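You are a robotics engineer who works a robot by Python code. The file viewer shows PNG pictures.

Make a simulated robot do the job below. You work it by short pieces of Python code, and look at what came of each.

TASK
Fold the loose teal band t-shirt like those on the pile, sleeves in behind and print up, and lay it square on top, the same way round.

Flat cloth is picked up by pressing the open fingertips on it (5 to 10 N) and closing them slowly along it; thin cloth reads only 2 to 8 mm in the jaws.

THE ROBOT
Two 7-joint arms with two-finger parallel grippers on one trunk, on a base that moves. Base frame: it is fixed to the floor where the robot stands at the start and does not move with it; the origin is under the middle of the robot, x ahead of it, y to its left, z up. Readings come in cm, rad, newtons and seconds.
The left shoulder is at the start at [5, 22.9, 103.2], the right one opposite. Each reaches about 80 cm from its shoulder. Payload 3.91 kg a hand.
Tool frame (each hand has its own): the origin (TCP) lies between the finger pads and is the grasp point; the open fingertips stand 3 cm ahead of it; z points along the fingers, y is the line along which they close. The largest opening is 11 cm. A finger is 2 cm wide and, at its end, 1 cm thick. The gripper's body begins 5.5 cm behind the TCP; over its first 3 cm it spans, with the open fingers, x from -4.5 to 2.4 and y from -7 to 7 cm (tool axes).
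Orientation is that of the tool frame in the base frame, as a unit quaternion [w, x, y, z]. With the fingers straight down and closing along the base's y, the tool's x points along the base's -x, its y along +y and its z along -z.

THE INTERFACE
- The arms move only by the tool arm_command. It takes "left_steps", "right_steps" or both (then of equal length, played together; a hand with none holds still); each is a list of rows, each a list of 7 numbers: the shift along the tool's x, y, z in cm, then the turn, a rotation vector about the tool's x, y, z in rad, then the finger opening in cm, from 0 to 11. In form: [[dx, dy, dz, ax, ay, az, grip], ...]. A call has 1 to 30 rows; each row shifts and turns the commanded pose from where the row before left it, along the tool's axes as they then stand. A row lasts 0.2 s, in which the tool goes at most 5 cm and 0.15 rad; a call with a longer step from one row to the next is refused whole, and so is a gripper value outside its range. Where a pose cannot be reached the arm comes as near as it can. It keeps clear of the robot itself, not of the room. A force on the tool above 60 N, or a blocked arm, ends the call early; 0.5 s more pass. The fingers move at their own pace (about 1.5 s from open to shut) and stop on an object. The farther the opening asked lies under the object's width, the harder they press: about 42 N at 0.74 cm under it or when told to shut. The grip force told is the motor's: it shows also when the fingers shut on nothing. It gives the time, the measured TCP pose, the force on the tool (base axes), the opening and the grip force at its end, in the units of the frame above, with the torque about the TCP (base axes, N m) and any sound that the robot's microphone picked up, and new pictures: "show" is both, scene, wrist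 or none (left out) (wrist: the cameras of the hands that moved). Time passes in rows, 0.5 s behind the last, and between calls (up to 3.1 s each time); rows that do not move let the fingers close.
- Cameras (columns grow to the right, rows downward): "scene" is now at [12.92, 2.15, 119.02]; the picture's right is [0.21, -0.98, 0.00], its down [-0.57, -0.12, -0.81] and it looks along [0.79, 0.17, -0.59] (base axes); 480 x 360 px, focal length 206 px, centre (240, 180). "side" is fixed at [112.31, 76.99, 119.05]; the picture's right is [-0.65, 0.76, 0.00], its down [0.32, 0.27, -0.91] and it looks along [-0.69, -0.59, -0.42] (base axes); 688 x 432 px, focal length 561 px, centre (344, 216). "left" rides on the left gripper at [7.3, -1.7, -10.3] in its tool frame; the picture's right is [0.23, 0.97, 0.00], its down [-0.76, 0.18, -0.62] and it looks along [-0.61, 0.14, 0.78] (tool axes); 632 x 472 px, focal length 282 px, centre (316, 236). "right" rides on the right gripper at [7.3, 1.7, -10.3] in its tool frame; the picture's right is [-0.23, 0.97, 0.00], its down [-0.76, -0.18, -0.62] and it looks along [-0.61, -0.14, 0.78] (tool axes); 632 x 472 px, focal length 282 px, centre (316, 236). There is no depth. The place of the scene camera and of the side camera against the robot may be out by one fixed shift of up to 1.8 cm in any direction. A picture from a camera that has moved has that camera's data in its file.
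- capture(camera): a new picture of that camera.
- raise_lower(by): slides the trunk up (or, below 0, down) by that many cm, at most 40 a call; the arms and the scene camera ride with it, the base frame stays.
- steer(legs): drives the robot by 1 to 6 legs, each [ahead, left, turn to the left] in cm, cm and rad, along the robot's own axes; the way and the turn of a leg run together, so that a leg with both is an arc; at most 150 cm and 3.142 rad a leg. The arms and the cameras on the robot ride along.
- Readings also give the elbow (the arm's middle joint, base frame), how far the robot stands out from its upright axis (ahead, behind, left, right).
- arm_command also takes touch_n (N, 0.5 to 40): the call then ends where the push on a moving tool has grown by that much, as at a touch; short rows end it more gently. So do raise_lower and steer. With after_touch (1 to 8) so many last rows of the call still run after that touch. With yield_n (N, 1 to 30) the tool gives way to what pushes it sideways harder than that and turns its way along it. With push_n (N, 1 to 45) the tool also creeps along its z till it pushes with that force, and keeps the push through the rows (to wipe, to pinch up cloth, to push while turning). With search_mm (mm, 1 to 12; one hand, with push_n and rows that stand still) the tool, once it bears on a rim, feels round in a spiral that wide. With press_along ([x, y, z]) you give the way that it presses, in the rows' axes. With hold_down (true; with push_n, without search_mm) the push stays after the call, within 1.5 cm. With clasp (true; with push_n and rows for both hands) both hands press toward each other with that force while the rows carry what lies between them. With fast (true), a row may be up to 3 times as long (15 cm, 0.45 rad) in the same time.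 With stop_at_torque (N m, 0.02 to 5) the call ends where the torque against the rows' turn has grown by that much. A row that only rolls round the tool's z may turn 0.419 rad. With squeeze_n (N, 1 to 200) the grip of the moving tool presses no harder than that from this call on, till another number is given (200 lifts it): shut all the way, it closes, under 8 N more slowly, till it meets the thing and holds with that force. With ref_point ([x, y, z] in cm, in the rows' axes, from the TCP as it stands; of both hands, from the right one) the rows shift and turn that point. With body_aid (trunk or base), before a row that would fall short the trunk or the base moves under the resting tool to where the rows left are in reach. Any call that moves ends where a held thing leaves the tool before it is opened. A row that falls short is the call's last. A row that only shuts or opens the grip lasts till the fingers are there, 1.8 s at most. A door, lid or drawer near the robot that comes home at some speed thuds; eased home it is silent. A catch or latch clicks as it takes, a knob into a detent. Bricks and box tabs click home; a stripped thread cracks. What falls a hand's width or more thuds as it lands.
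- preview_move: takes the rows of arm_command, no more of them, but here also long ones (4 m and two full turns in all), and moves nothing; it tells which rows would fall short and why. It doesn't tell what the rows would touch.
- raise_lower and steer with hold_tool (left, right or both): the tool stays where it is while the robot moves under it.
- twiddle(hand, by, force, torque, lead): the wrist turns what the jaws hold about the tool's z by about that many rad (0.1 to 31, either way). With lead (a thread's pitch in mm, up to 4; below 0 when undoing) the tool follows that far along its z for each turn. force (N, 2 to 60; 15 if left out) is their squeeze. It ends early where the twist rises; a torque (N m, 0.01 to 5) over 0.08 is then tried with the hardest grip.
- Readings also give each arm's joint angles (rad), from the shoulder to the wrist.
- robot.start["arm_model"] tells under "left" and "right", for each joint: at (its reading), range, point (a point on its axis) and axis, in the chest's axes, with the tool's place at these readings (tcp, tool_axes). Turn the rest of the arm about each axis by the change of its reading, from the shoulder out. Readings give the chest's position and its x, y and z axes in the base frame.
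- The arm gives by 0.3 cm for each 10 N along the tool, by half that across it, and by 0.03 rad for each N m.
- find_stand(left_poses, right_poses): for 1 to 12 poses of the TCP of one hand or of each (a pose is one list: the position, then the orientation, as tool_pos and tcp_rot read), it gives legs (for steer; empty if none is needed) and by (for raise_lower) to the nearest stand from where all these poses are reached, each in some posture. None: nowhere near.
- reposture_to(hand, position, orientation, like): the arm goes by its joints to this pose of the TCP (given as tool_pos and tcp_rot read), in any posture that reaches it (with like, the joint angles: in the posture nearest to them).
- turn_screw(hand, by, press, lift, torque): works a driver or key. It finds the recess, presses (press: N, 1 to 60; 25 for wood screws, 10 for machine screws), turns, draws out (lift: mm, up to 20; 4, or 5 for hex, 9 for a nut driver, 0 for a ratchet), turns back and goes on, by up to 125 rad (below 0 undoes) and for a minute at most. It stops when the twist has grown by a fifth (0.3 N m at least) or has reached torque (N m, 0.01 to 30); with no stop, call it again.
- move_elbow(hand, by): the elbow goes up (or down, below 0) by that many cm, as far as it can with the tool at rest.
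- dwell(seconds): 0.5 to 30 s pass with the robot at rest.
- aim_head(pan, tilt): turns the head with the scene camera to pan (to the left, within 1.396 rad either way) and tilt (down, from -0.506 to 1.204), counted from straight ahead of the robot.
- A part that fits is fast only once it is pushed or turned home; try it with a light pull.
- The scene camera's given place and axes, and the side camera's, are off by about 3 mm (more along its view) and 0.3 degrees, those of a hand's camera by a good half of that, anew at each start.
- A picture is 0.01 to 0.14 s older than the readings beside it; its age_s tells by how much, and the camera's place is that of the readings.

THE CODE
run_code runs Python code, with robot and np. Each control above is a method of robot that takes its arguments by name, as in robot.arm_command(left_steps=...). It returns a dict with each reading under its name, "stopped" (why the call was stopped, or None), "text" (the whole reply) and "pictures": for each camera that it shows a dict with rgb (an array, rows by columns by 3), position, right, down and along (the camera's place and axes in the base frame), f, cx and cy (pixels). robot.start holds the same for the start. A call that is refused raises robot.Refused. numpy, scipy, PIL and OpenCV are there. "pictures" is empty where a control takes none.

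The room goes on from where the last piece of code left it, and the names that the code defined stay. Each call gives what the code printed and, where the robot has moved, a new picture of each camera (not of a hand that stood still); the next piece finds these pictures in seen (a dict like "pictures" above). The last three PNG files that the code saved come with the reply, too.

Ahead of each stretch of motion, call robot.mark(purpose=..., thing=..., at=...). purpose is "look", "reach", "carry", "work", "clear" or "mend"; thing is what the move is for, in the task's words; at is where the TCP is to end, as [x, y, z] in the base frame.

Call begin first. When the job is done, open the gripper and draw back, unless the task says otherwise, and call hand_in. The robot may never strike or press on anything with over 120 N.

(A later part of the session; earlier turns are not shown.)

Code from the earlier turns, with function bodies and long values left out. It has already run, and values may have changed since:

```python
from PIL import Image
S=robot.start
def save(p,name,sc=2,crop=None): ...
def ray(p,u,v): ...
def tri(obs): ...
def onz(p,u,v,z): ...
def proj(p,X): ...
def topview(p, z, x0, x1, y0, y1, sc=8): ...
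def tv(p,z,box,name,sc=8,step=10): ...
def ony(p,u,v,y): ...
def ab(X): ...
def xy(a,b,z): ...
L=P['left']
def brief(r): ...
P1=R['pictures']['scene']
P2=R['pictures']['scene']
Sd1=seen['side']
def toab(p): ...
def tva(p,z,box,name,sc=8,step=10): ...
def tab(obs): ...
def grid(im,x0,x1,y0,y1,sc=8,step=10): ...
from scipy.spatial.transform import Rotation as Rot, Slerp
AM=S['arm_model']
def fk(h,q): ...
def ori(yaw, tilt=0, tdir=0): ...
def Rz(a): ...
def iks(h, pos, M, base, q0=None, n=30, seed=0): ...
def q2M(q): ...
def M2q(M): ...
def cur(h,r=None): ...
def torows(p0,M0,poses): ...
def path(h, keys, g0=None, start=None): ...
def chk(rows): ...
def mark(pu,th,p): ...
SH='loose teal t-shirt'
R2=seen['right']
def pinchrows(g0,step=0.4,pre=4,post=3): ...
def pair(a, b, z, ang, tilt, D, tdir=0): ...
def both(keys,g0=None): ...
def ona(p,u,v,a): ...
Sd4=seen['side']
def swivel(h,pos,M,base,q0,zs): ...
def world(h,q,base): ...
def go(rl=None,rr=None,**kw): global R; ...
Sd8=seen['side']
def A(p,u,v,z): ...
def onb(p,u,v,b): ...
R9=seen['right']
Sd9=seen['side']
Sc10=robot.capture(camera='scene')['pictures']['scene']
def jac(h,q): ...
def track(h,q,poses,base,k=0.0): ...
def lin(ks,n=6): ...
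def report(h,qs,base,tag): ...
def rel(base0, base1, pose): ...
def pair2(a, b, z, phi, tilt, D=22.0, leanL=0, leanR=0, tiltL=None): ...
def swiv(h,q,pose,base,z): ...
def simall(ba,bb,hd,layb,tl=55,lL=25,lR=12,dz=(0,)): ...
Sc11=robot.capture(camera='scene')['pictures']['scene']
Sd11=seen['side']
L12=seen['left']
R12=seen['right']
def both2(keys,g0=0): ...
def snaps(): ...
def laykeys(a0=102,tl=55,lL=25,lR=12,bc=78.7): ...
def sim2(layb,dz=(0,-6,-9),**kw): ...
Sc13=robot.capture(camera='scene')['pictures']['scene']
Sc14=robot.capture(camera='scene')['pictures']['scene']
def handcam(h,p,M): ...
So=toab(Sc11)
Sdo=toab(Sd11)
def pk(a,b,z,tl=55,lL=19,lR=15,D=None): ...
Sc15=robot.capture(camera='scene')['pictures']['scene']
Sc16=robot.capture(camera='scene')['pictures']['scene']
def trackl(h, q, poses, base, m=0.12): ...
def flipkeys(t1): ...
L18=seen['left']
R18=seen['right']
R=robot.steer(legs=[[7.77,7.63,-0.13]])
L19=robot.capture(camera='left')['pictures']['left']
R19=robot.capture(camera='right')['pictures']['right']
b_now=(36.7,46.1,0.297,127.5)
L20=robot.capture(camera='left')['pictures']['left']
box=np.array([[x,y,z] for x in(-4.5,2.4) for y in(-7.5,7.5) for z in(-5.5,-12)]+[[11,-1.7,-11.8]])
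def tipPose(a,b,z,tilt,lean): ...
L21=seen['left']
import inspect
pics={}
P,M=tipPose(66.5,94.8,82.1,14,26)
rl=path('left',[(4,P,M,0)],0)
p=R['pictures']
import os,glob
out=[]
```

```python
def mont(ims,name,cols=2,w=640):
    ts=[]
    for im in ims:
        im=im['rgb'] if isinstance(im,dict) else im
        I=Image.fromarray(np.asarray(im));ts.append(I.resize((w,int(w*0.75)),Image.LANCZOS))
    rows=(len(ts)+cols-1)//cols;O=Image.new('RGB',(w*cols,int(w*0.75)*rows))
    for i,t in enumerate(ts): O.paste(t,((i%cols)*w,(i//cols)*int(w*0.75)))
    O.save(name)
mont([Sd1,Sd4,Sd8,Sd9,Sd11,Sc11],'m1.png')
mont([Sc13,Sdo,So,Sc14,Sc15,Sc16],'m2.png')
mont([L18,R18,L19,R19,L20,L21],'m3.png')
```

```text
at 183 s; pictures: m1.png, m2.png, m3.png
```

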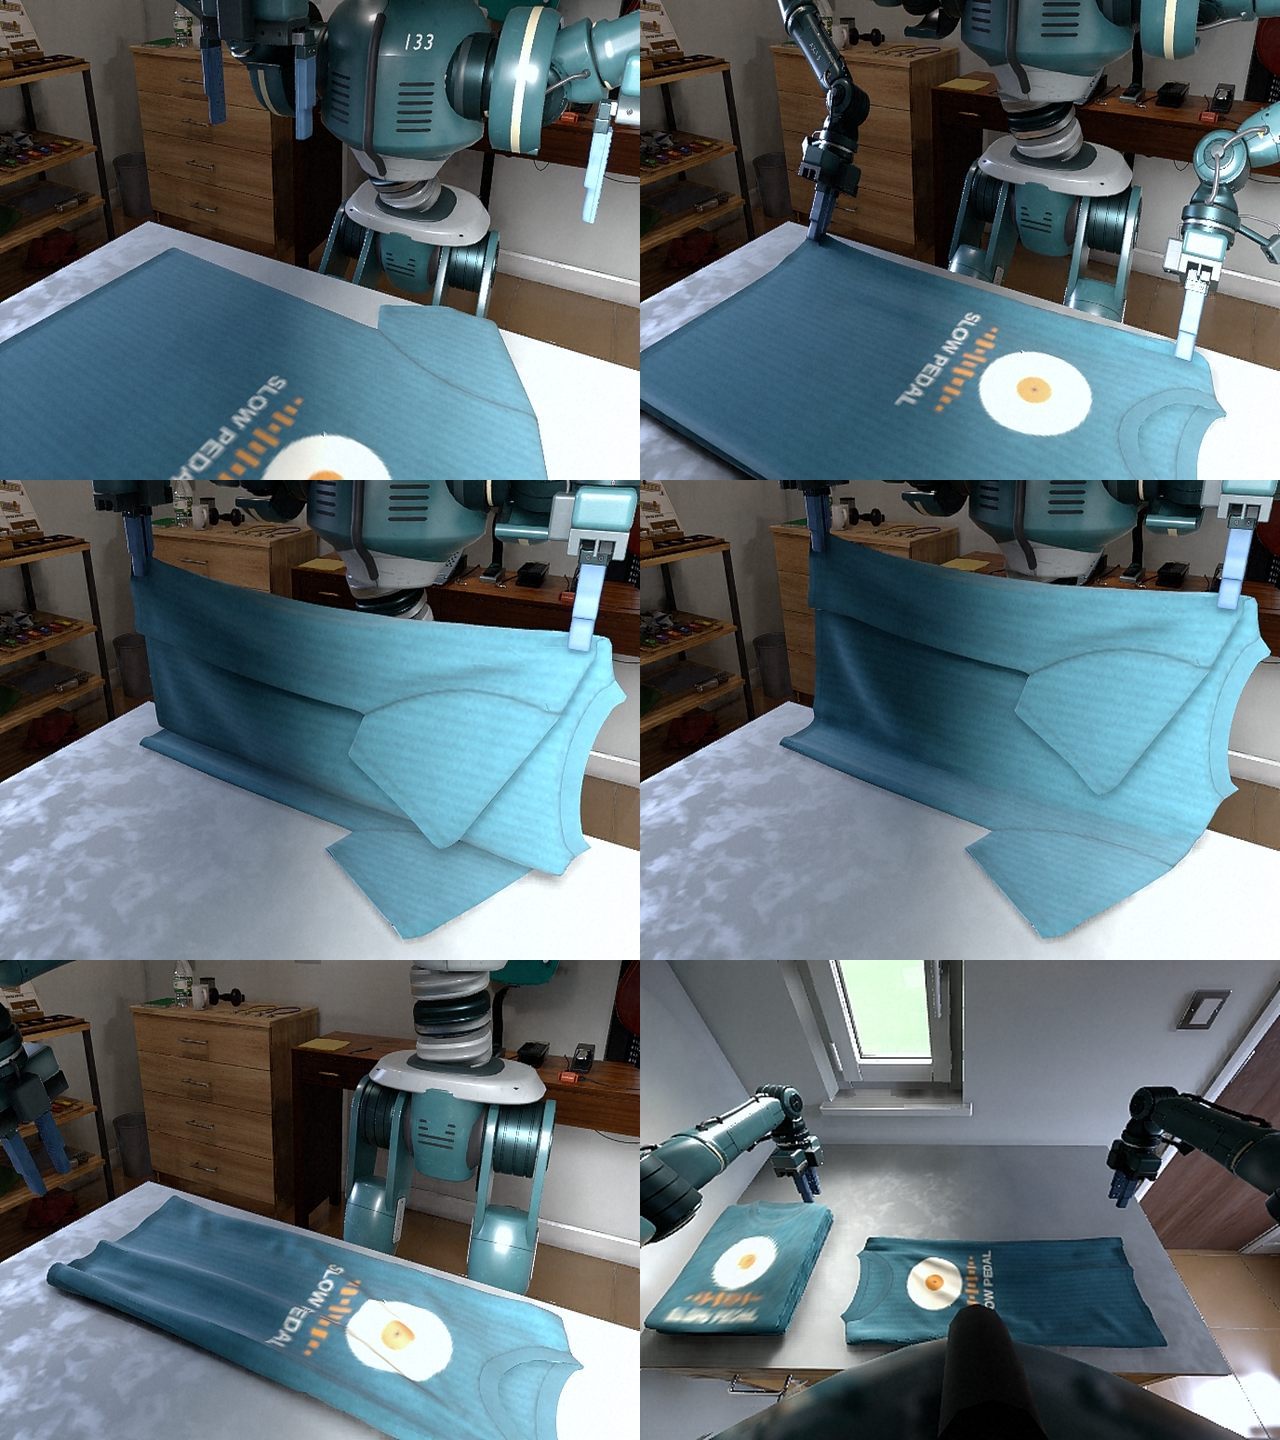

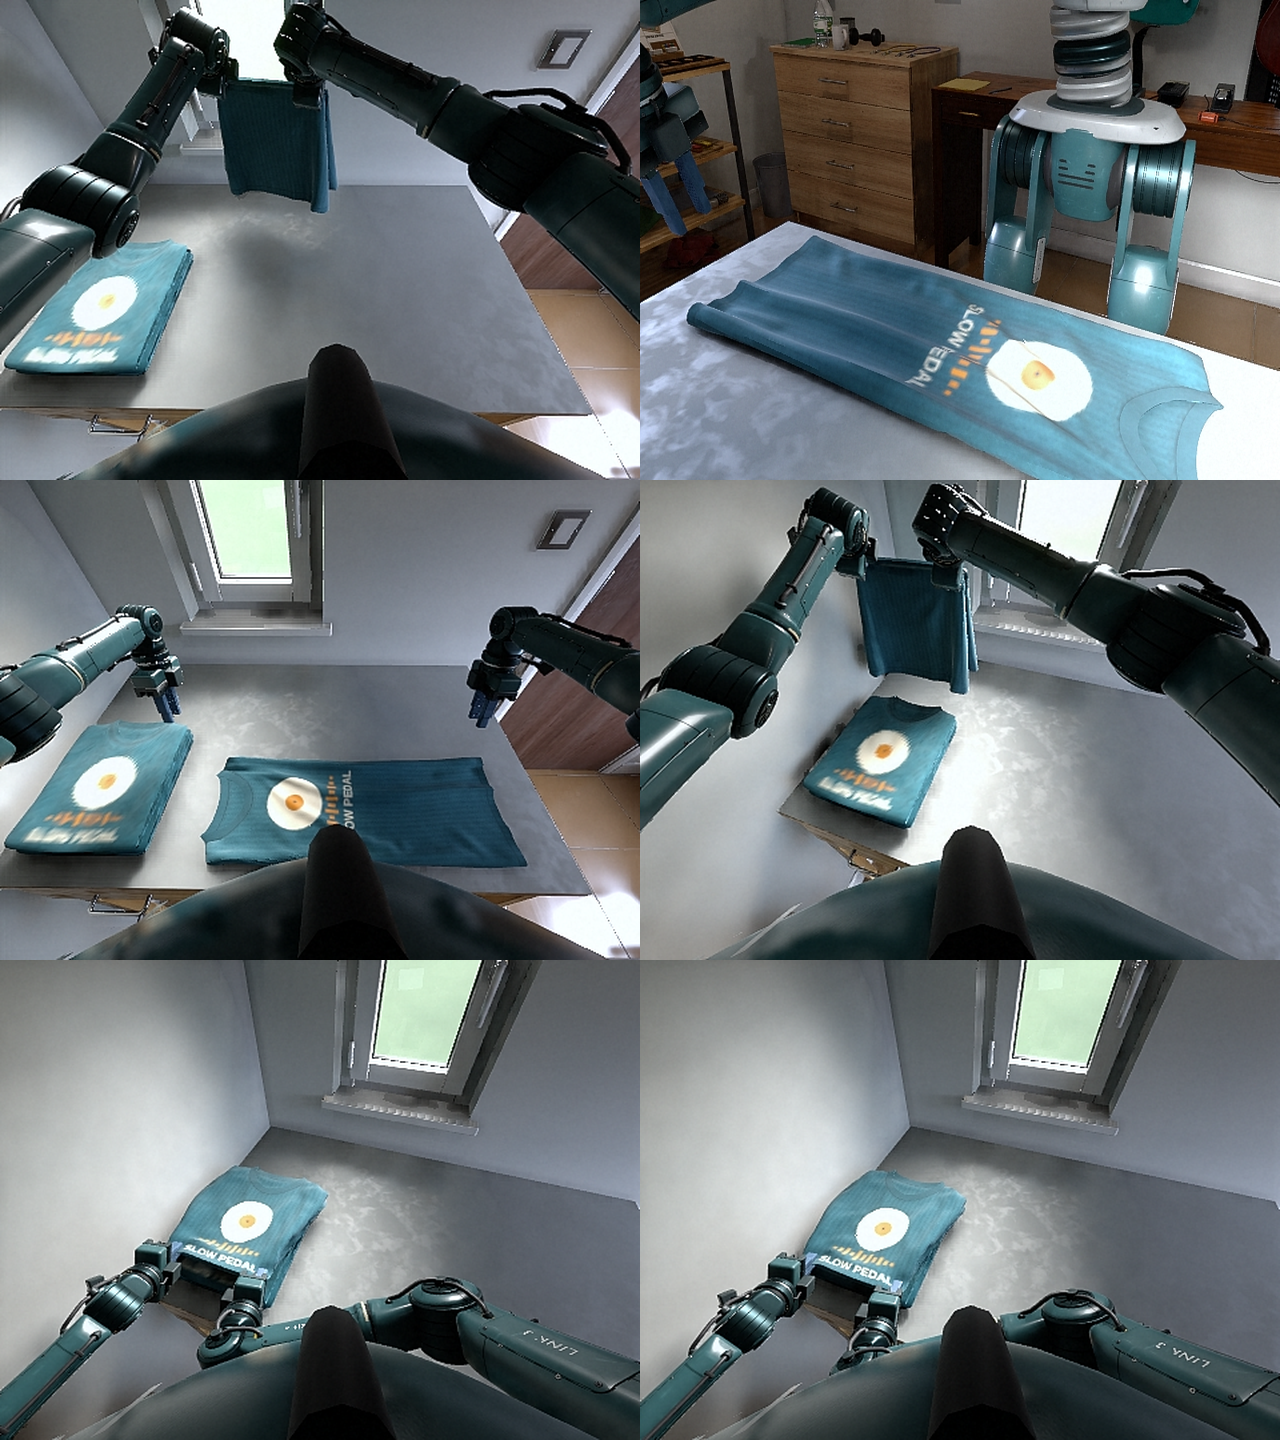

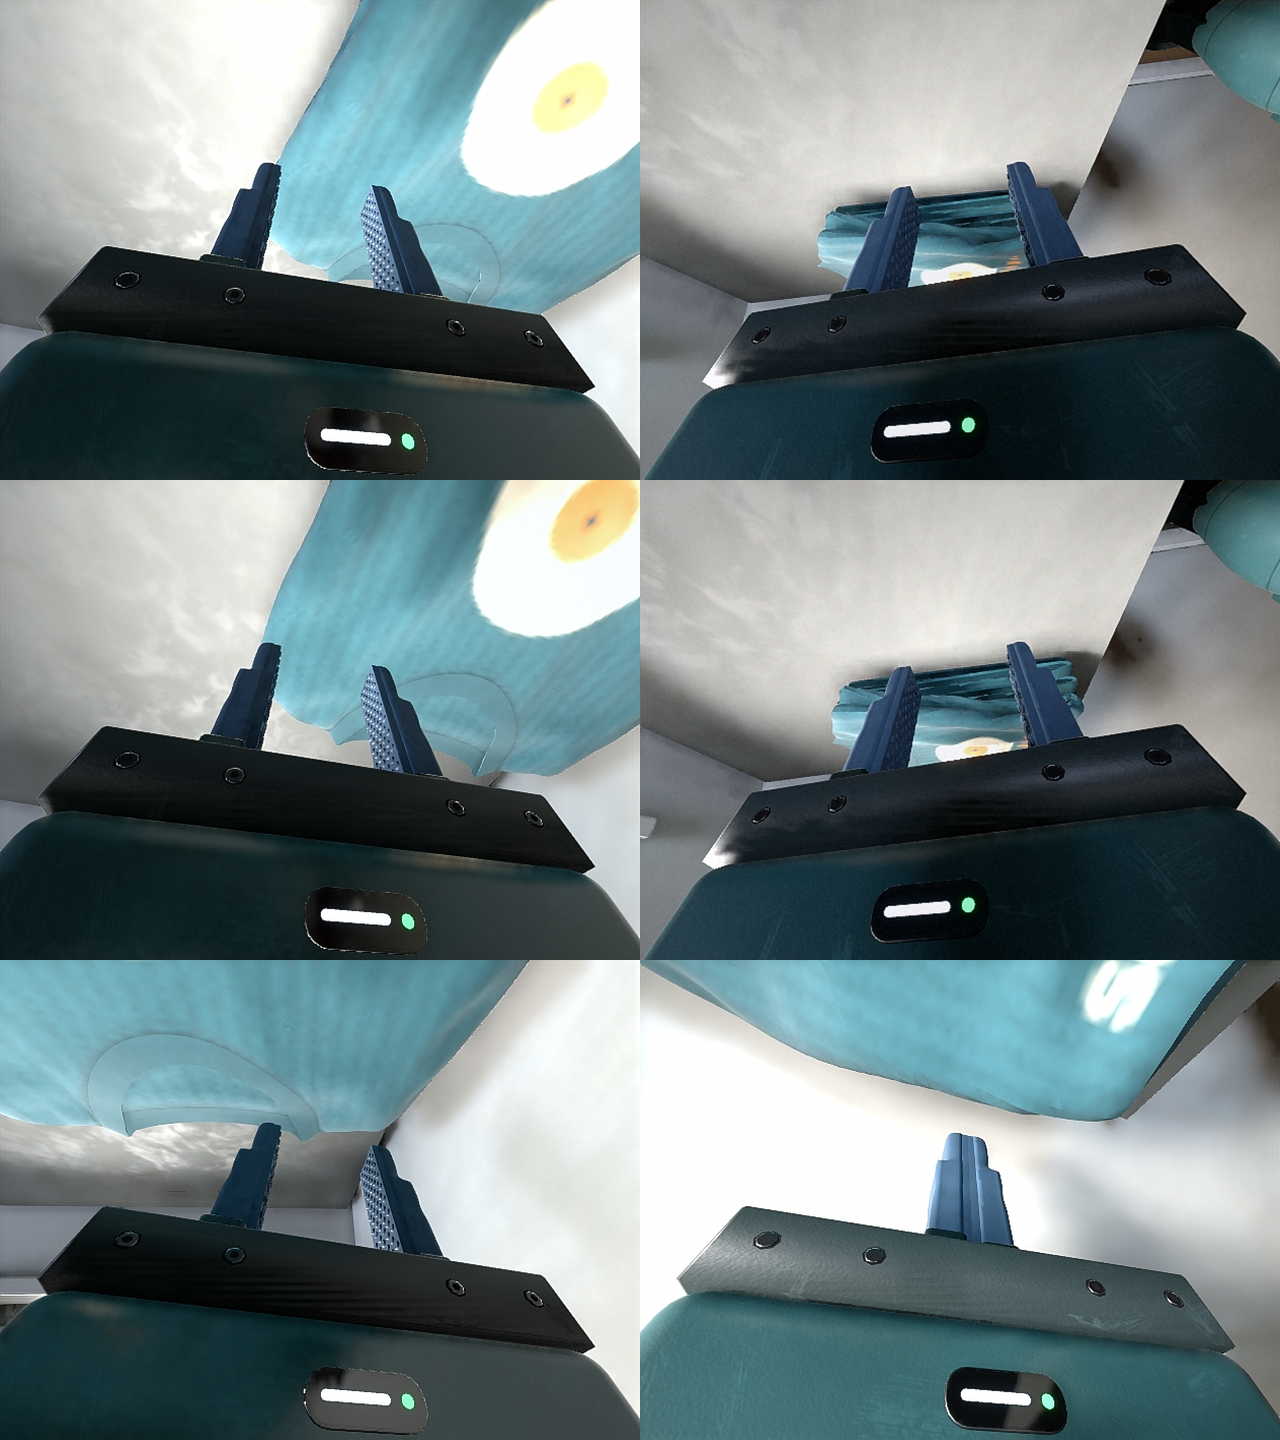

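```python
for h in('left','right'):
    p,M,pts=world(h,R[h+'_joint angles'],b_now)
    print(h,np.round(p,1),np.round(ab(R[h+'_tool_pos']),1));print(np.round(pts,1))
    print('upper',np.linalg.norm(pts[3]-pts[1]).round(1),'fore',np.linalg.norm(pts[5]-pts[3]).round(1),'hand',np.linalg.norm(p-pts[5]).round(1))
print(S['text'])
```

```text
left [65.9 93.8 84.7] [65.9 93.5 84.7]
[[ 36.7  63.3 127.5]
 [ 34.8  69.5 127.5]
 [ 34.9  69.1 118.2]
 [ 36.9  69.3  96.5]
 [ 45.2  74.6  96.7]
 [ 61.8  85.5 101.3]
 [ 63.   87.9  96.5]]
upper 31.1 fore 30.1 hand 19.0
right [78.2 45.7 97. ] [78.2 45.3 97. ]
[[ 46.3  31.8 127.5]
 [ 48.2  25.7 127.5]
 [ 54.3  20.6 122.7]
 [ 69.6  10.2 111.2]
 [ 73.8  19.1 111.6]
 [ 78.9  38.6 114.6]
 [ 78.7  40.7 109.5]]
upper 31.1 fore 30.1 hand 19.0
time_s: 0.0
left_tool_pos: [36.8, 38.53, 101.5]
left_tcp_rot: [-0.002, 0.004, 1.0, 0.0]
left_force: [0.0, 0.0, 0.0]
left_ft_torque: [0.0, 0.0, 0.0]
left_opening: 11.0
left_gripper_force: 0.0
left_joint angles: [-0.176, 2.035, 0.436, 1.869, 2.079, -1.648, 0.454]
left_elbow: [9.31, 50.18, 117.29]
right_tool_pos: [41.46, -3.38, 105.59]
right_tcp_rot: [-0.001, 0.001, 1.0, 0.0]
right_force: [0.0, 0.0, 0.0]
right_ft_torque: [0.0, 0.0, 0.0]
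right_opening: 11.0
right_gripper_force: 0.0
right_joint angles: [2.15, 0.321, -1.637, 1.539, -1.021, 1.705, -1.902]
right_elbow: [30.2, -30.79, 119.6]
trunk travel left (down, up): [-25.2, 25.1]
robot x, y, heading: [-0.31, -0.05, -0.001]
stands out: [46.0, 30.0, 57.0, 36.0]
chest position: [0.0, -0.0, 103.18]
chest axes: [[1.0, 0.0, 0.0], [0.0, 1.0, 0.0], [0.0, 0.0, 1.0]]
head pan, tilt: [0.213, 0.627]
at 183 s; pictures: none, as the robot has not moved
```

```python
mont([S['pictures']['scene'],P1,P2,Sc10,S['pictures']['left'],S['pictures']['right']],'m1.png')
mont([S['pictures']['side'],L,R2,R9,L12,R12],'m2.png')
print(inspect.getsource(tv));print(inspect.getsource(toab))
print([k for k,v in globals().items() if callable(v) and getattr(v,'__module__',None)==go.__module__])
```

```text
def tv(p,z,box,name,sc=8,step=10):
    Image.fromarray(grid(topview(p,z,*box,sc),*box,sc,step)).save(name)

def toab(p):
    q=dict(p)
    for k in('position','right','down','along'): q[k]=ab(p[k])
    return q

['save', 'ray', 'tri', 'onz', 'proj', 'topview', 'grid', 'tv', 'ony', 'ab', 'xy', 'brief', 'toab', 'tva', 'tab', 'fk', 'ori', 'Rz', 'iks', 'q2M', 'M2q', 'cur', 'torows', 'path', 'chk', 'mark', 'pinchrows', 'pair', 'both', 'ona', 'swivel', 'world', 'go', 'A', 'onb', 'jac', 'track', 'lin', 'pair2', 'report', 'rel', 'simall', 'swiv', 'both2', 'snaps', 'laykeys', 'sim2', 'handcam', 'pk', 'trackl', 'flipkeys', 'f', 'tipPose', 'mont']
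at 183 s; pictures: m1.png, m2.png
```

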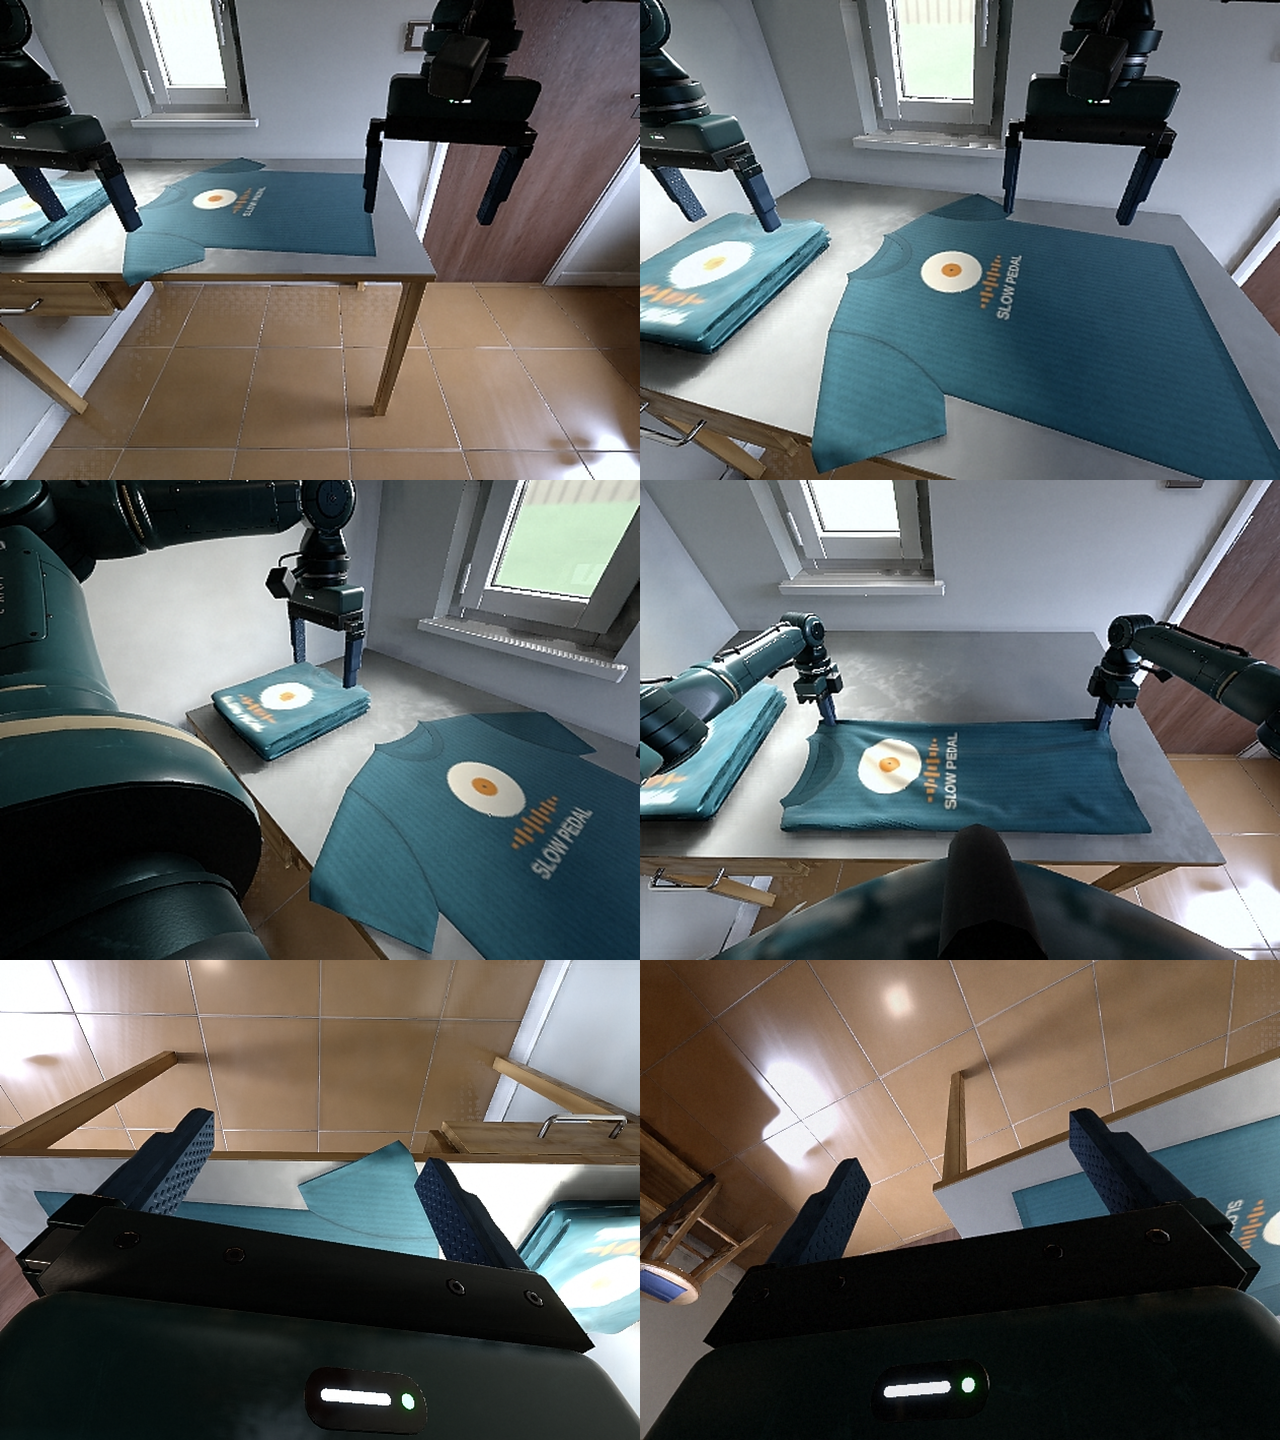

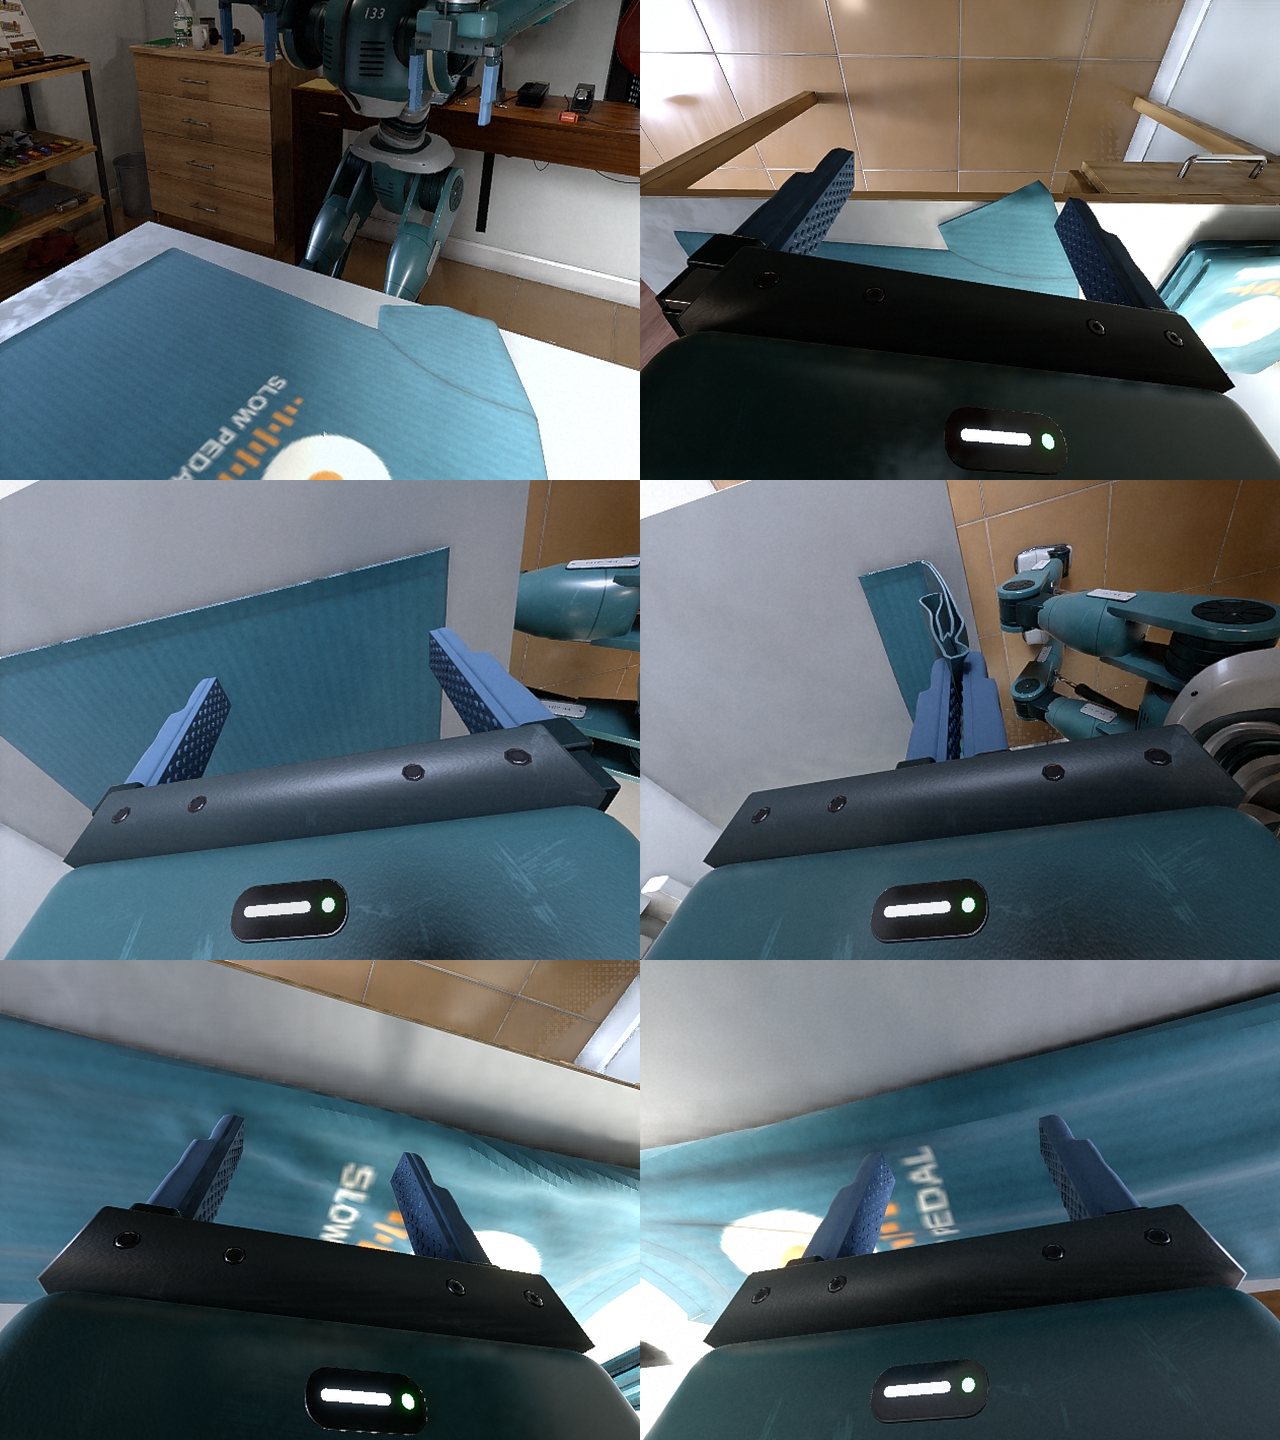

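```python
def pr(a,b,z,phi,tl=0,lL=0,lR=0,D=21.7,tlR=None):
    # phi: direction left->right hand; both cameras point along phi; tl: tilt toward phi+90; lean: toward the left hand's outside
    x=np.array([np.cos(np.radians(phi)),np.sin(np.radians(phi))]);c=np.array([a,b])
    ry=lambda l:Rot.from_rotvec([0,np.radians(l),0]).as_matrix()
    return ([*(c-x*D/2),z],ori(phi,tl,phi+90)@ry(-lL)),([*(c+x*D/2),z],ori(phi,tl if tlR is None else tlR,phi+90)@ry(-lR))
print(np.round(pr(69,80,86,-90,0,15,15)[0][1],2))
B0=b_now;B1=(35,30,0,127.5);B2=(35,9,-0.22,127.5)
def seg(q,keys,base,tag):
    out=[]
    for i,h in enumerate(('left','right')):
        st=world(h,q[i],base)[:2]
        qs=trackl(h,q[i],lin([st]+[k[i] for k in keys],8),base)
        if qs is None: print('  ',tag,h,'FAIL');out.append(q[i]);continue
        report(h,qs,base,tag);out.append(qs[-1])
    return out
q=[R['left_joint angles'],R['right_joint angles']]
q=seg(q,[pr(68,80,94,-90,0,15,15),pr(69,80,86.3,-90,0,15,15)],B0,'pinch fold')
q=seg(q,[pr(73,79,103,-90,5,15,15),pr(78,76,121,-100,10,15,15)],B0,'lift')
q=seg(q,[pr(76,56,117,-180,0,15,0),pr(76,36,100,-180,0,15,0),pr(76,20,82,-180,0,20,0),pr(76,22,92,-180,0,15,0)],B1,'lay')
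q=seg(q,[pr(76,52,92,-180,0,15,0),pr(76,52,82,-180,0,15,0),pr(76,35,105,-180,0,15,0)],B1,'hem')
q=seg(q,[pr(76,-11,81,-180,0,25,0),pr(76,14,105,-180,0,15,0)],B2,'hem end')
q=seg(q,[pr(76,55,82,-180,0,15,0),pr(76,45,115,-180,0,15,0),pr(72,55,120,-110,0,15,15)],B1,'close,lift')
q=seg(q,[pr(64,78.7,117,-90,10,15,15),pr(80,78.7,106,-90,20,15,20),pr(92,78.7,87,-90,25,15,25)],B0,'final')
```

```text
[[ 0.   -1.   -0.  ]
 [-0.97 -0.    0.26]
 [-0.26  0.   -0.97]]
   pinch fold left margin 0.12 (j6) |q6|min 1.44 maxstep 0.17 elbow b max 71 zmin 97 end q [ 0.29 -0.21  0.4   1.65 -0.51 -1.65  0.82] elb [46. 67. 99.]
   pinch fold right margin 0.39 (j2) |q6|min 1.34 maxstep 0.10 elbow b max 35 zmin 105 end q [ 0.76 -0.01 -1.34  1.39  0.73 -1.34  0.02] elb [ 68.  34. 105.]
   lift left margin -0.07 (j2) |q6|min 1.71 maxstep 0.07 elbow b max 68 zmin 99 end q [ 1.16 -0.47  0.53  1.64 -1.03 -2.07  0.41] elb [ 64.  65. 118.]
   lift right margin 0.12 (j6) |q6|min 1.39 maxstep 0.08 elbow b max 36 zmin 106 end q [ 1.46  0.05 -1.08  1.65  1.21 -1.89  0.33] elb [ 78.  35. 125.]
   lay left margin -0.12 (j6) |q6|min 1.15 maxstep 0.31 elbow b max 46 zmin 103 end q [ 0.87 -0.17 -1.03  1.05  0.43 -1.52  0.96] elb [ 64.  46. 109.]
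   lay right margin -0.19 (j2) |q6|min 1.01 maxstep 0.30 elbow b max 26 zmin 118 end q [ 1.46  0.46 -2.07  2.11  1.18 -1.17  1.75] elb [ 68.  -5. 123.]
   hem left margin 0.12 (j6) |q6|min 1.25 maxstep 0.11 elbow b max 69 zmin 105 end q [ 0.96  0.19 -0.87  1.58  0.67 -1.88  0.92] elb [ 66.  57. 111.]
   hem right margin -0.10 (j2) |q6|min 1.19 maxstep 0.25 elbow b max 24 zmin 108 end q [ 1.15  0.09 -1.34  1.94  1.24 -1.89  1.76] elb [ 69.   6. 115.]
   hem end left margin -0.03 (j2) |q6|min 0.96 maxstep 0.52 elbow b max 42 zmin 108 end q [ 1.15  0.65 -1.17  1.82  1.02 -1.7   1.25] elb [ 72.  42. 118.]
   hem end right margin 0.12 (j6) |q6|min 1.26 maxstep 0.12 elbow b max -15 zmin 110 end q [ 1.15 -0.13 -1.37  1.77  1.2  -1.88  1.58] elb [ 64. -15. 115.]
   close,lift left margin 0.12 (j6) |q6|min 1.04 maxstep 0.15 elbow b max 81 zmin 111 end q [ 1.9   1.18 -1.6   1.99  1.56 -1.89  1.99] elb [ 53.  81. 132.]
   close,lift right margin -0.29 (j2) |q6|min 1.27 maxstep 0.35 elbow b max 28 zmin 109 end q [ 1.59 -0.1  -1.24  1.67  1.49 -1.67  0.53] elb [ 71.  12. 129.]
   final left margin 0.14 (j6) |q6|min 0.79 maxstep 0.17 elbow b max 100 zmin 117 end q [ 1.22  0.42 -1.77  0.87  1.05 -0.79  2.12] elb [ 58.  88. 117.]
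   final right margin 0.31 (j2) |q6|min 0.68 maxstep 0.14 elbow b max 39 zmin 114 end q [ 1.13  0.07 -1.7   0.97  0.87 -0.68 -0.14] elb [ 75.  34. 114.]
at 183 s; pictures: none, as the robot has not moved
```

```python
def plan(B1,B2,ln=20):
    q=[R['left_joint angles'],R['right_joint angles']]
    P=lambda a,b,z,phi,tl,tr,l=ln: pr(a,b,z,phi,tl,l,l,21.7,tr)
    q=seg(q,[P(68,80,94,-90,10,10,15),P(69,80,86.3,-90,0,0,15)],B0,'pinch fold')
    q=seg(q,[P(74,79,103,-90,25,15),P(80,76,120,-100,45,30)],B0,'lift')
    q=seg(q,[P(76,55,117,-180,20,-20),P(76,36,100,-180,15,-15),P(76,20,82,-180,10,0),P(76,24,92,-180,0,0)],B1,'lay')
    q=seg(q,[P(76,50,92,-180,0,0),P(76,50,82,-180,0,0),P(76,36,103,-180,20,-10)],B1,'hem')
    q=seg(q,[P(76,-10,81,-180,15,0),P(76,-10,81,-180,0,0),P(76,14,103,-180,15,-10)],B2,'hem end')
    q=seg(q,[P(76,55,82,-180,0,0),P(76,45,102,-180,10,-20),P(76,45,117,-160,30,0),P(76,55,120,-115,45,30)],B1,'close,lift')
    q=seg(q,[P(66,78.7,117,-90,45,30),P(80,78.7,106,-90,35,25),P(92,78.7,87,-90,25,25)],B0,'final')
for B1_,B2_ in [((33,36,-0.3,127.5),(33,10,-0.35,127.5)),((34,36,-0.15,127.5),(34,8,-0.25,127.5))]:
    print(B1_,B2_);plan(B1_,B2_)
```

```text
(33, 36, -0.3, 127.5) (33, 10, -0.35, 127.5)
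   pinch fold left margin 0.16 (j6) |q6|min 1.42 maxstep 0.06 elbow b max 71 zmin 97 end q [ 0.23 -0.04  0.22  1.65 -0.32 -1.73  0.99] elb [44. 71. 98.]
   pinch fold right margin 0.38 (j2) |q6|min 1.35 maxstep 0.11 elbow b max 35 zmin 105 end q [ 0.74 -0.02 -1.32  1.39  0.71 -1.35  0.  ] elb [ 68.  34. 105.]
   lift left margin 0.12 (j6) |q6|min 1.74 maxstep 0.06 elbow b max 72 zmin 98 end q [ 0.76 -0.15  0.19  2.   -0.14 -1.88  0.99] elb [ 58.  72. 107.]
   lift right margin 0.12 (j6) |q6|min 1.39 maxstep 0.09 elbow b max 35 zmin 105 end q [ 1.42  0.06 -1.17  1.81  0.85 -1.89  0.26] elb [ 78.  35. 123.]
   lay left margin -0.15 (j2) |q6|min 1.15 maxstep 0.28 elbow b max 44 zmin 100 end q [ 0.54 -0.25 -0.35  1.27 -0.26 -1.6   0.68] elb [ 58.  43. 103.]
   lay right margin -0.02 (j2) |q6|min 0.93 maxstep 0.28 elbow b max 19 zmin 120 end q [ 1.57  0.21 -2.21  2.07  0.83 -1.08  1.85] elb [ 59.  -1. 126.]
   hem left margin 0.13 (j6) |q6|min 1.39 maxstep 0.10 elbow b max 59 zmin 97 end q [ 0.45 -0.08 -0.04  1.88  0.13 -1.87  0.49] elb [ 58.  49. 101.]
   hem right margin -0.01 (j2) |q6|min 1.12 maxstep 0.27 elbow b max 22 zmin 103 end q [ 0.76  0.01 -1.22  2.06  0.55 -1.89  1.27] elb [ 52.   8. 105.]
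   hem end left margin 0.12 (j2) |q6|min 1.03 maxstep 0.42 elbow b max 36 zmin 100 end q [ 0.46  0.41 -0.25  1.96  0.53 -1.82  0.84] elb [ 63.  36. 103.]
   hem end right margin 0.13 (j6) |q6|min 1.22 maxstep 0.11 elbow b max -14 zmin 103 end q [ 0.75 -0.15 -1.27  1.92  0.5  -1.88  1.26] elb [ 52. -14. 106.]
   close,lift left margin 0.04 (j4) |q6|min 1.28 maxstep 0.09 elbow b max 79 zmin 101 end q [ 0.1   0.88  0.54  2.47  0.79 -1.89  1.83] elb [ 55.  79. 109.]
   close,lift right margin -0.21 (j2) |q6|min 1.31 maxstep 0.23 elbow b max 28 zmin 104 end q [ 1.64 -0.26 -1.37  1.71  1.05 -1.67  0.37] elb [ 62.  14. 130.]
   final left margin 0.01 (j4) |q6|min 1.09 maxstep 0.20 elbow b max 94 zmin 106 end q [ 0.79  0.24 -0.64  0.87  0.2  -1.09  1.76] elb [ 55.  82. 107.]
   final right margin 0.16 (j2) |q6|min 0.79 maxstep 0.15 elbow b max 43 zmin 114 end q [ 1.13  0.02 -1.67  0.92  0.86 -0.79 -0.15] elb [ 75.  35. 114.]
(34, 36, -0.15, 127.5) (34, 8, -0.25, 127.5)
   pinch fold left margin 0.16 (j6) |q6|min 1.42 maxstep 0.06 elbow b max 71 zmin 97 end q [ 0.23 -0.04  0.22  1.65 -0.32 -1.73  0.99] elb [44. 71. 98.]
   pinch fold right margin 0.38 (j2) |q6|min 1.35 maxstep 0.11 elbow b max 35 zmin 105 end q [ 0.74 -0.02 -1.32  1.39  0.71 -1.35  0.  ] elb [ 68.  34. 105.]
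   lift left margin 0.12 (j6) |q6|min 1.74 maxstep 0.06 elbow b max 72 zmin 98 end q [ 0.76 -0.15  0.19  2.   -0.14 -1.88  0.99] elb [ 58.  72. 107.]
   lift right margin 0.12 (j6) |q6|min 1.39 maxstep 0.09 elbow b max 35 zmin 105 end q [ 1.42  0.06 -1.17  1.81  0.85 -1.89  0.26] elb [ 78.  35. 123.]
   lay left margin -0.17 (j6) |q6|min 1.06 maxstep 0.25 elbow b max 48 zmin 101 end q [ 0.73 -0.18 -0.78  1.11  0.11 -1.55  0.92] elb [ 62.  48. 106.]
   lay right margin 0.09 (j2) |q6|min 1.02 maxstep 0.27 elbow b max 20 zmin 119 end q [ 1.52  0.38 -2.22  2.2   0.73 -1.19  1.96] elb [ 63.  -2. 125.]
   hem left margin 0.29 (j6) |q6|min 1.32 maxstep 0.11 elbow b max 68 zmin 101 end q [ 0.61  0.16 -0.47  1.76  0.48 -1.72  0.84] elb [ 62.  59. 103.]
   hem right margin 0.09 (j2) |q6|min 1.23 maxstep 0.26 elbow b max 21 zmin 104 end q [ 0.84  0.17 -1.27  2.19  0.63 -1.88  1.5 ] elb [ 58.   6. 107.]
   hem end left margin 0.11 (j2) |q6|min 1.02 maxstep 0.42 elbow b max 43 zmin 102 end q [ 0.73  0.7  -0.73  1.93  0.84 -1.56  1.11] elb [ 66.  43. 110.]
   hem end right margin 0.13 (j6) |q6|min 1.22 maxstep 0.11 elbow b max -16 zmin 105 end q [ 0.83 -0.11 -1.33  1.96  0.56 -1.88  1.44] elb [ 57. -16. 107.]
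   close,lift left margin 0.10 (j4) |q6|min 1.15 maxstep 0.10 elbow b max 83 zmin 107 end q [ 0.34  1.02  0.12  2.42  0.82 -1.74  1.99] elb [ 53.  83. 113.]
   close,lift right margin -0.07 (j2) |q6|min 1.41 maxstep 0.20 elbow b max 26 zmin 104 end q [ 1.69 -0.12 -1.39  1.84  1.1  -1.71  0.52] elb [ 66.  14. 131.]
   final left margin 0.02 (j4) |q6|min 1.08 maxstep 0.20 elbow b max 97 zmin 106 end q [ 0.81  0.26 -0.71  0.87  0.25 -1.08  1.8 ] elb [ 55.  83. 108.]
   final right margin 0.28 (j2) |q6|min 0.77 maxstep 0.15 elbow b max 40 zmin 115 end q [ 1.15  0.02 -1.73  0.92  0.89 -0.77 -0.12] elb [ 75.  35. 115.]
at 183 s; pictures: none, as the robot has not moved
```

```python
PL,PR=pr(71.3,79.6,93.5,-94,0,15,15,21.0)
print(np.round(PL[0],1),np.round(PR[0],1))
P1_,M1_=tipPose(65.3,93.3,87.5,12,24)
rl=path('left',[(3,P1_,M1_,0),(9,PL[0],PL[1],6.5)],0)
rr=path('right',[(9,PR[0],PR[1],6.5)])
print(robot.preview_move(left_steps=rl,right_steps=rr)['text'])
mark('mend',SH,PL[0])
go(rl,rr,show='none')
for c in ['scene','left','right']: pics[c]=robot.capture(camera=c)['pictures'][c]
Sc22,L22,R22=pics['scene'],pics['left'],pics['right']
save(L22,'l.png',1.5);save(R22,'r.png',1.5)
```

```text
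[72.  90.1 93.5] [70.6 69.1 93.5]
every row is in reach
[(9, np.float64(2.38), np.float64(0.046)), (9, np.float64(2.81), np.float64(0.022))] every row is in reach
stopped None t 185.7
left ab [72.08 89.99 93.57] F [0.3, 0.1, 0.1] open 6.47 gf 0.0 elbow [47.5 72.4 99.4] q [0.377, -0.033, 0.168, 1.702, -0.346, -1.915, 0.913]
right ab [70.6  69.15 93.57] F [0.6, -0.3, 0.2] open 6.5 gf 0.1 elbow [ 69.8  34.6 107.4] q [0.845, -0.019, -1.253, 1.496, 0.771, -1.51, 0.108]
base ab [36.7 46.1] 0.507 chest z 127.51 out [52.0, 30.0, 35.0, 30.0]
at 186 s; pictures: scene, right, left, side, l.png, r.png
```

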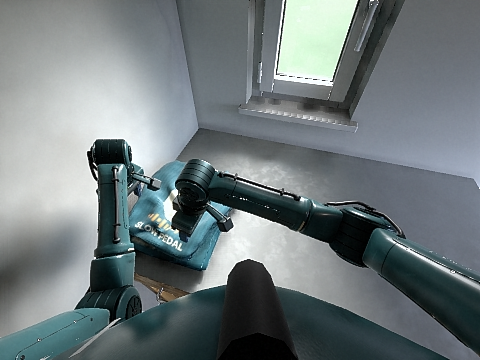

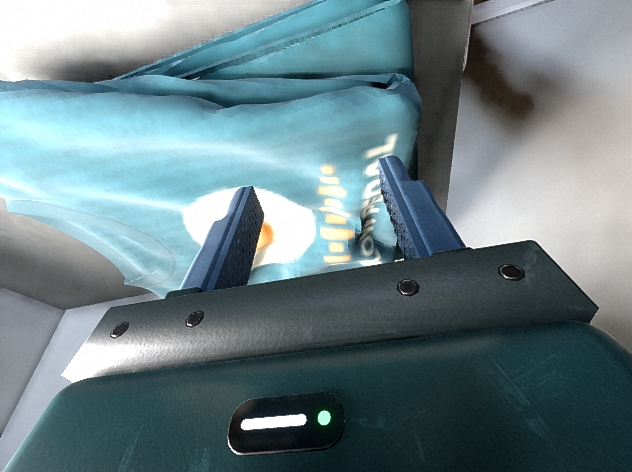

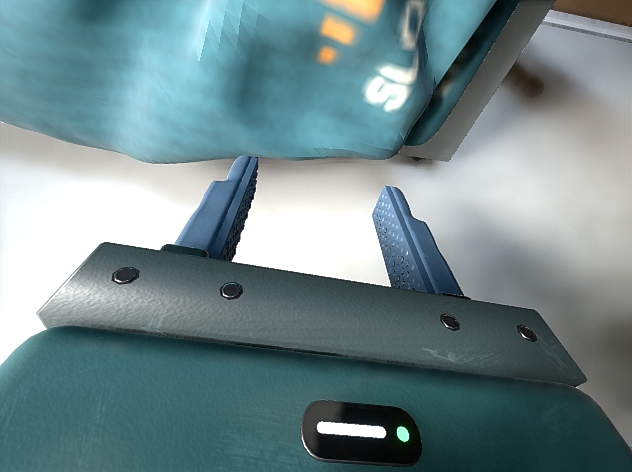

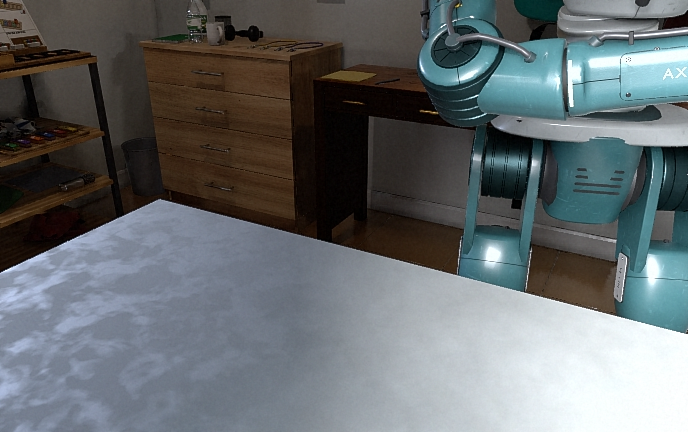

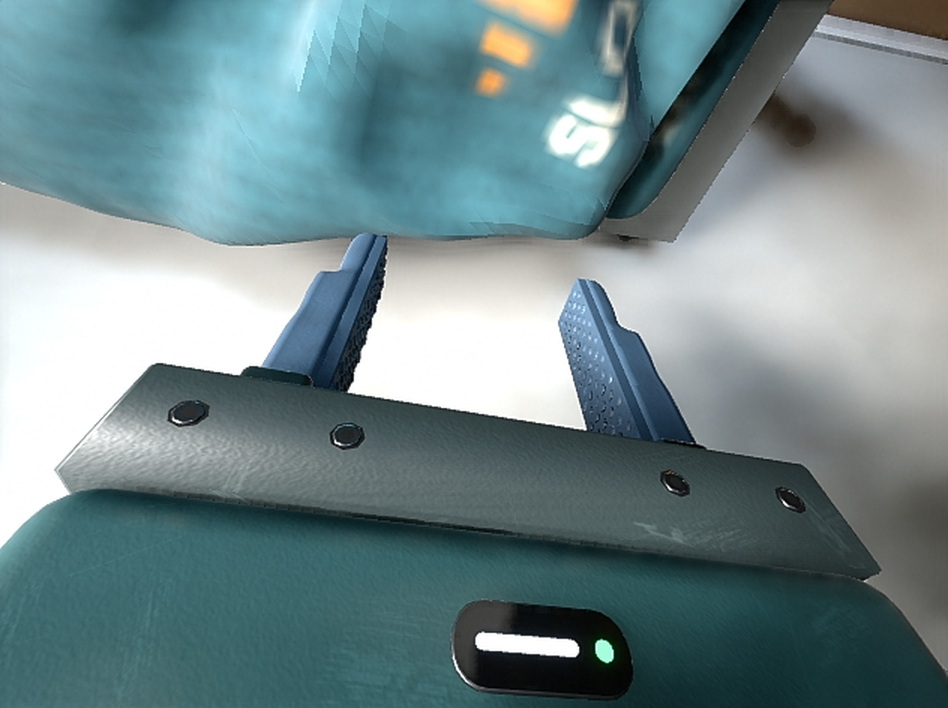

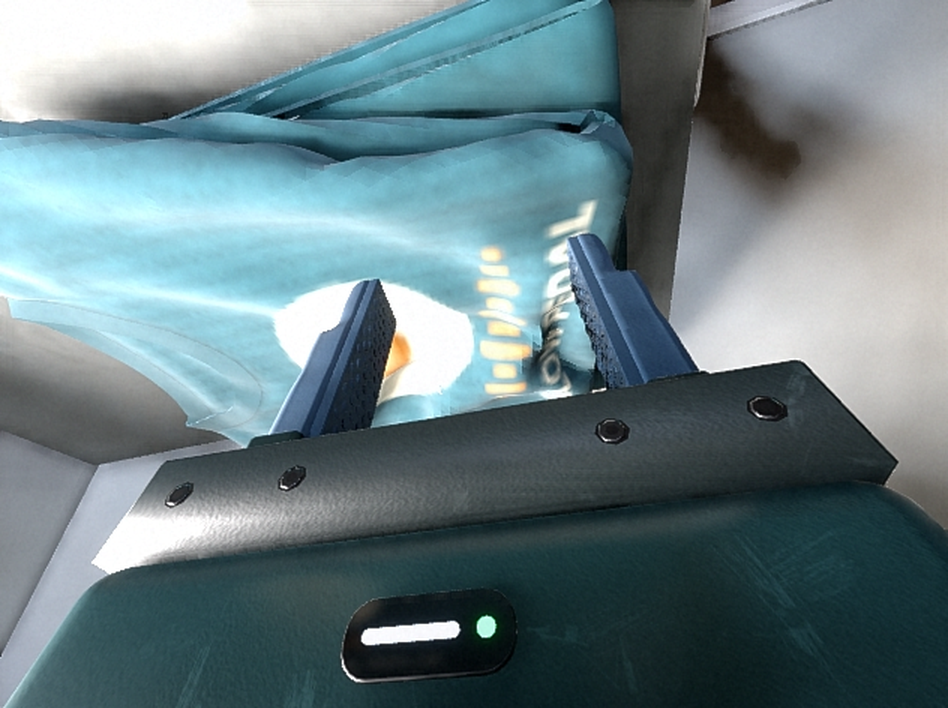

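```python
im=[]
for p_,z in((L22,85.0),(R22,84.3)):
    tva(p_,z,(58,88,60,98),'t.png',18,2);im.append(Image.open('t.png').copy())
O=Image.new('RGB',(im[0].width*2,im[0].height));O.paste(im[0],(0,0));O.paste(im[1],(im[0].width,0));O.save('a.png')
save(Sc22,'s2.png',6,(110,150,260,285))
```

```text
at 186 s; pictures: t.png, a.png, s2.png
```

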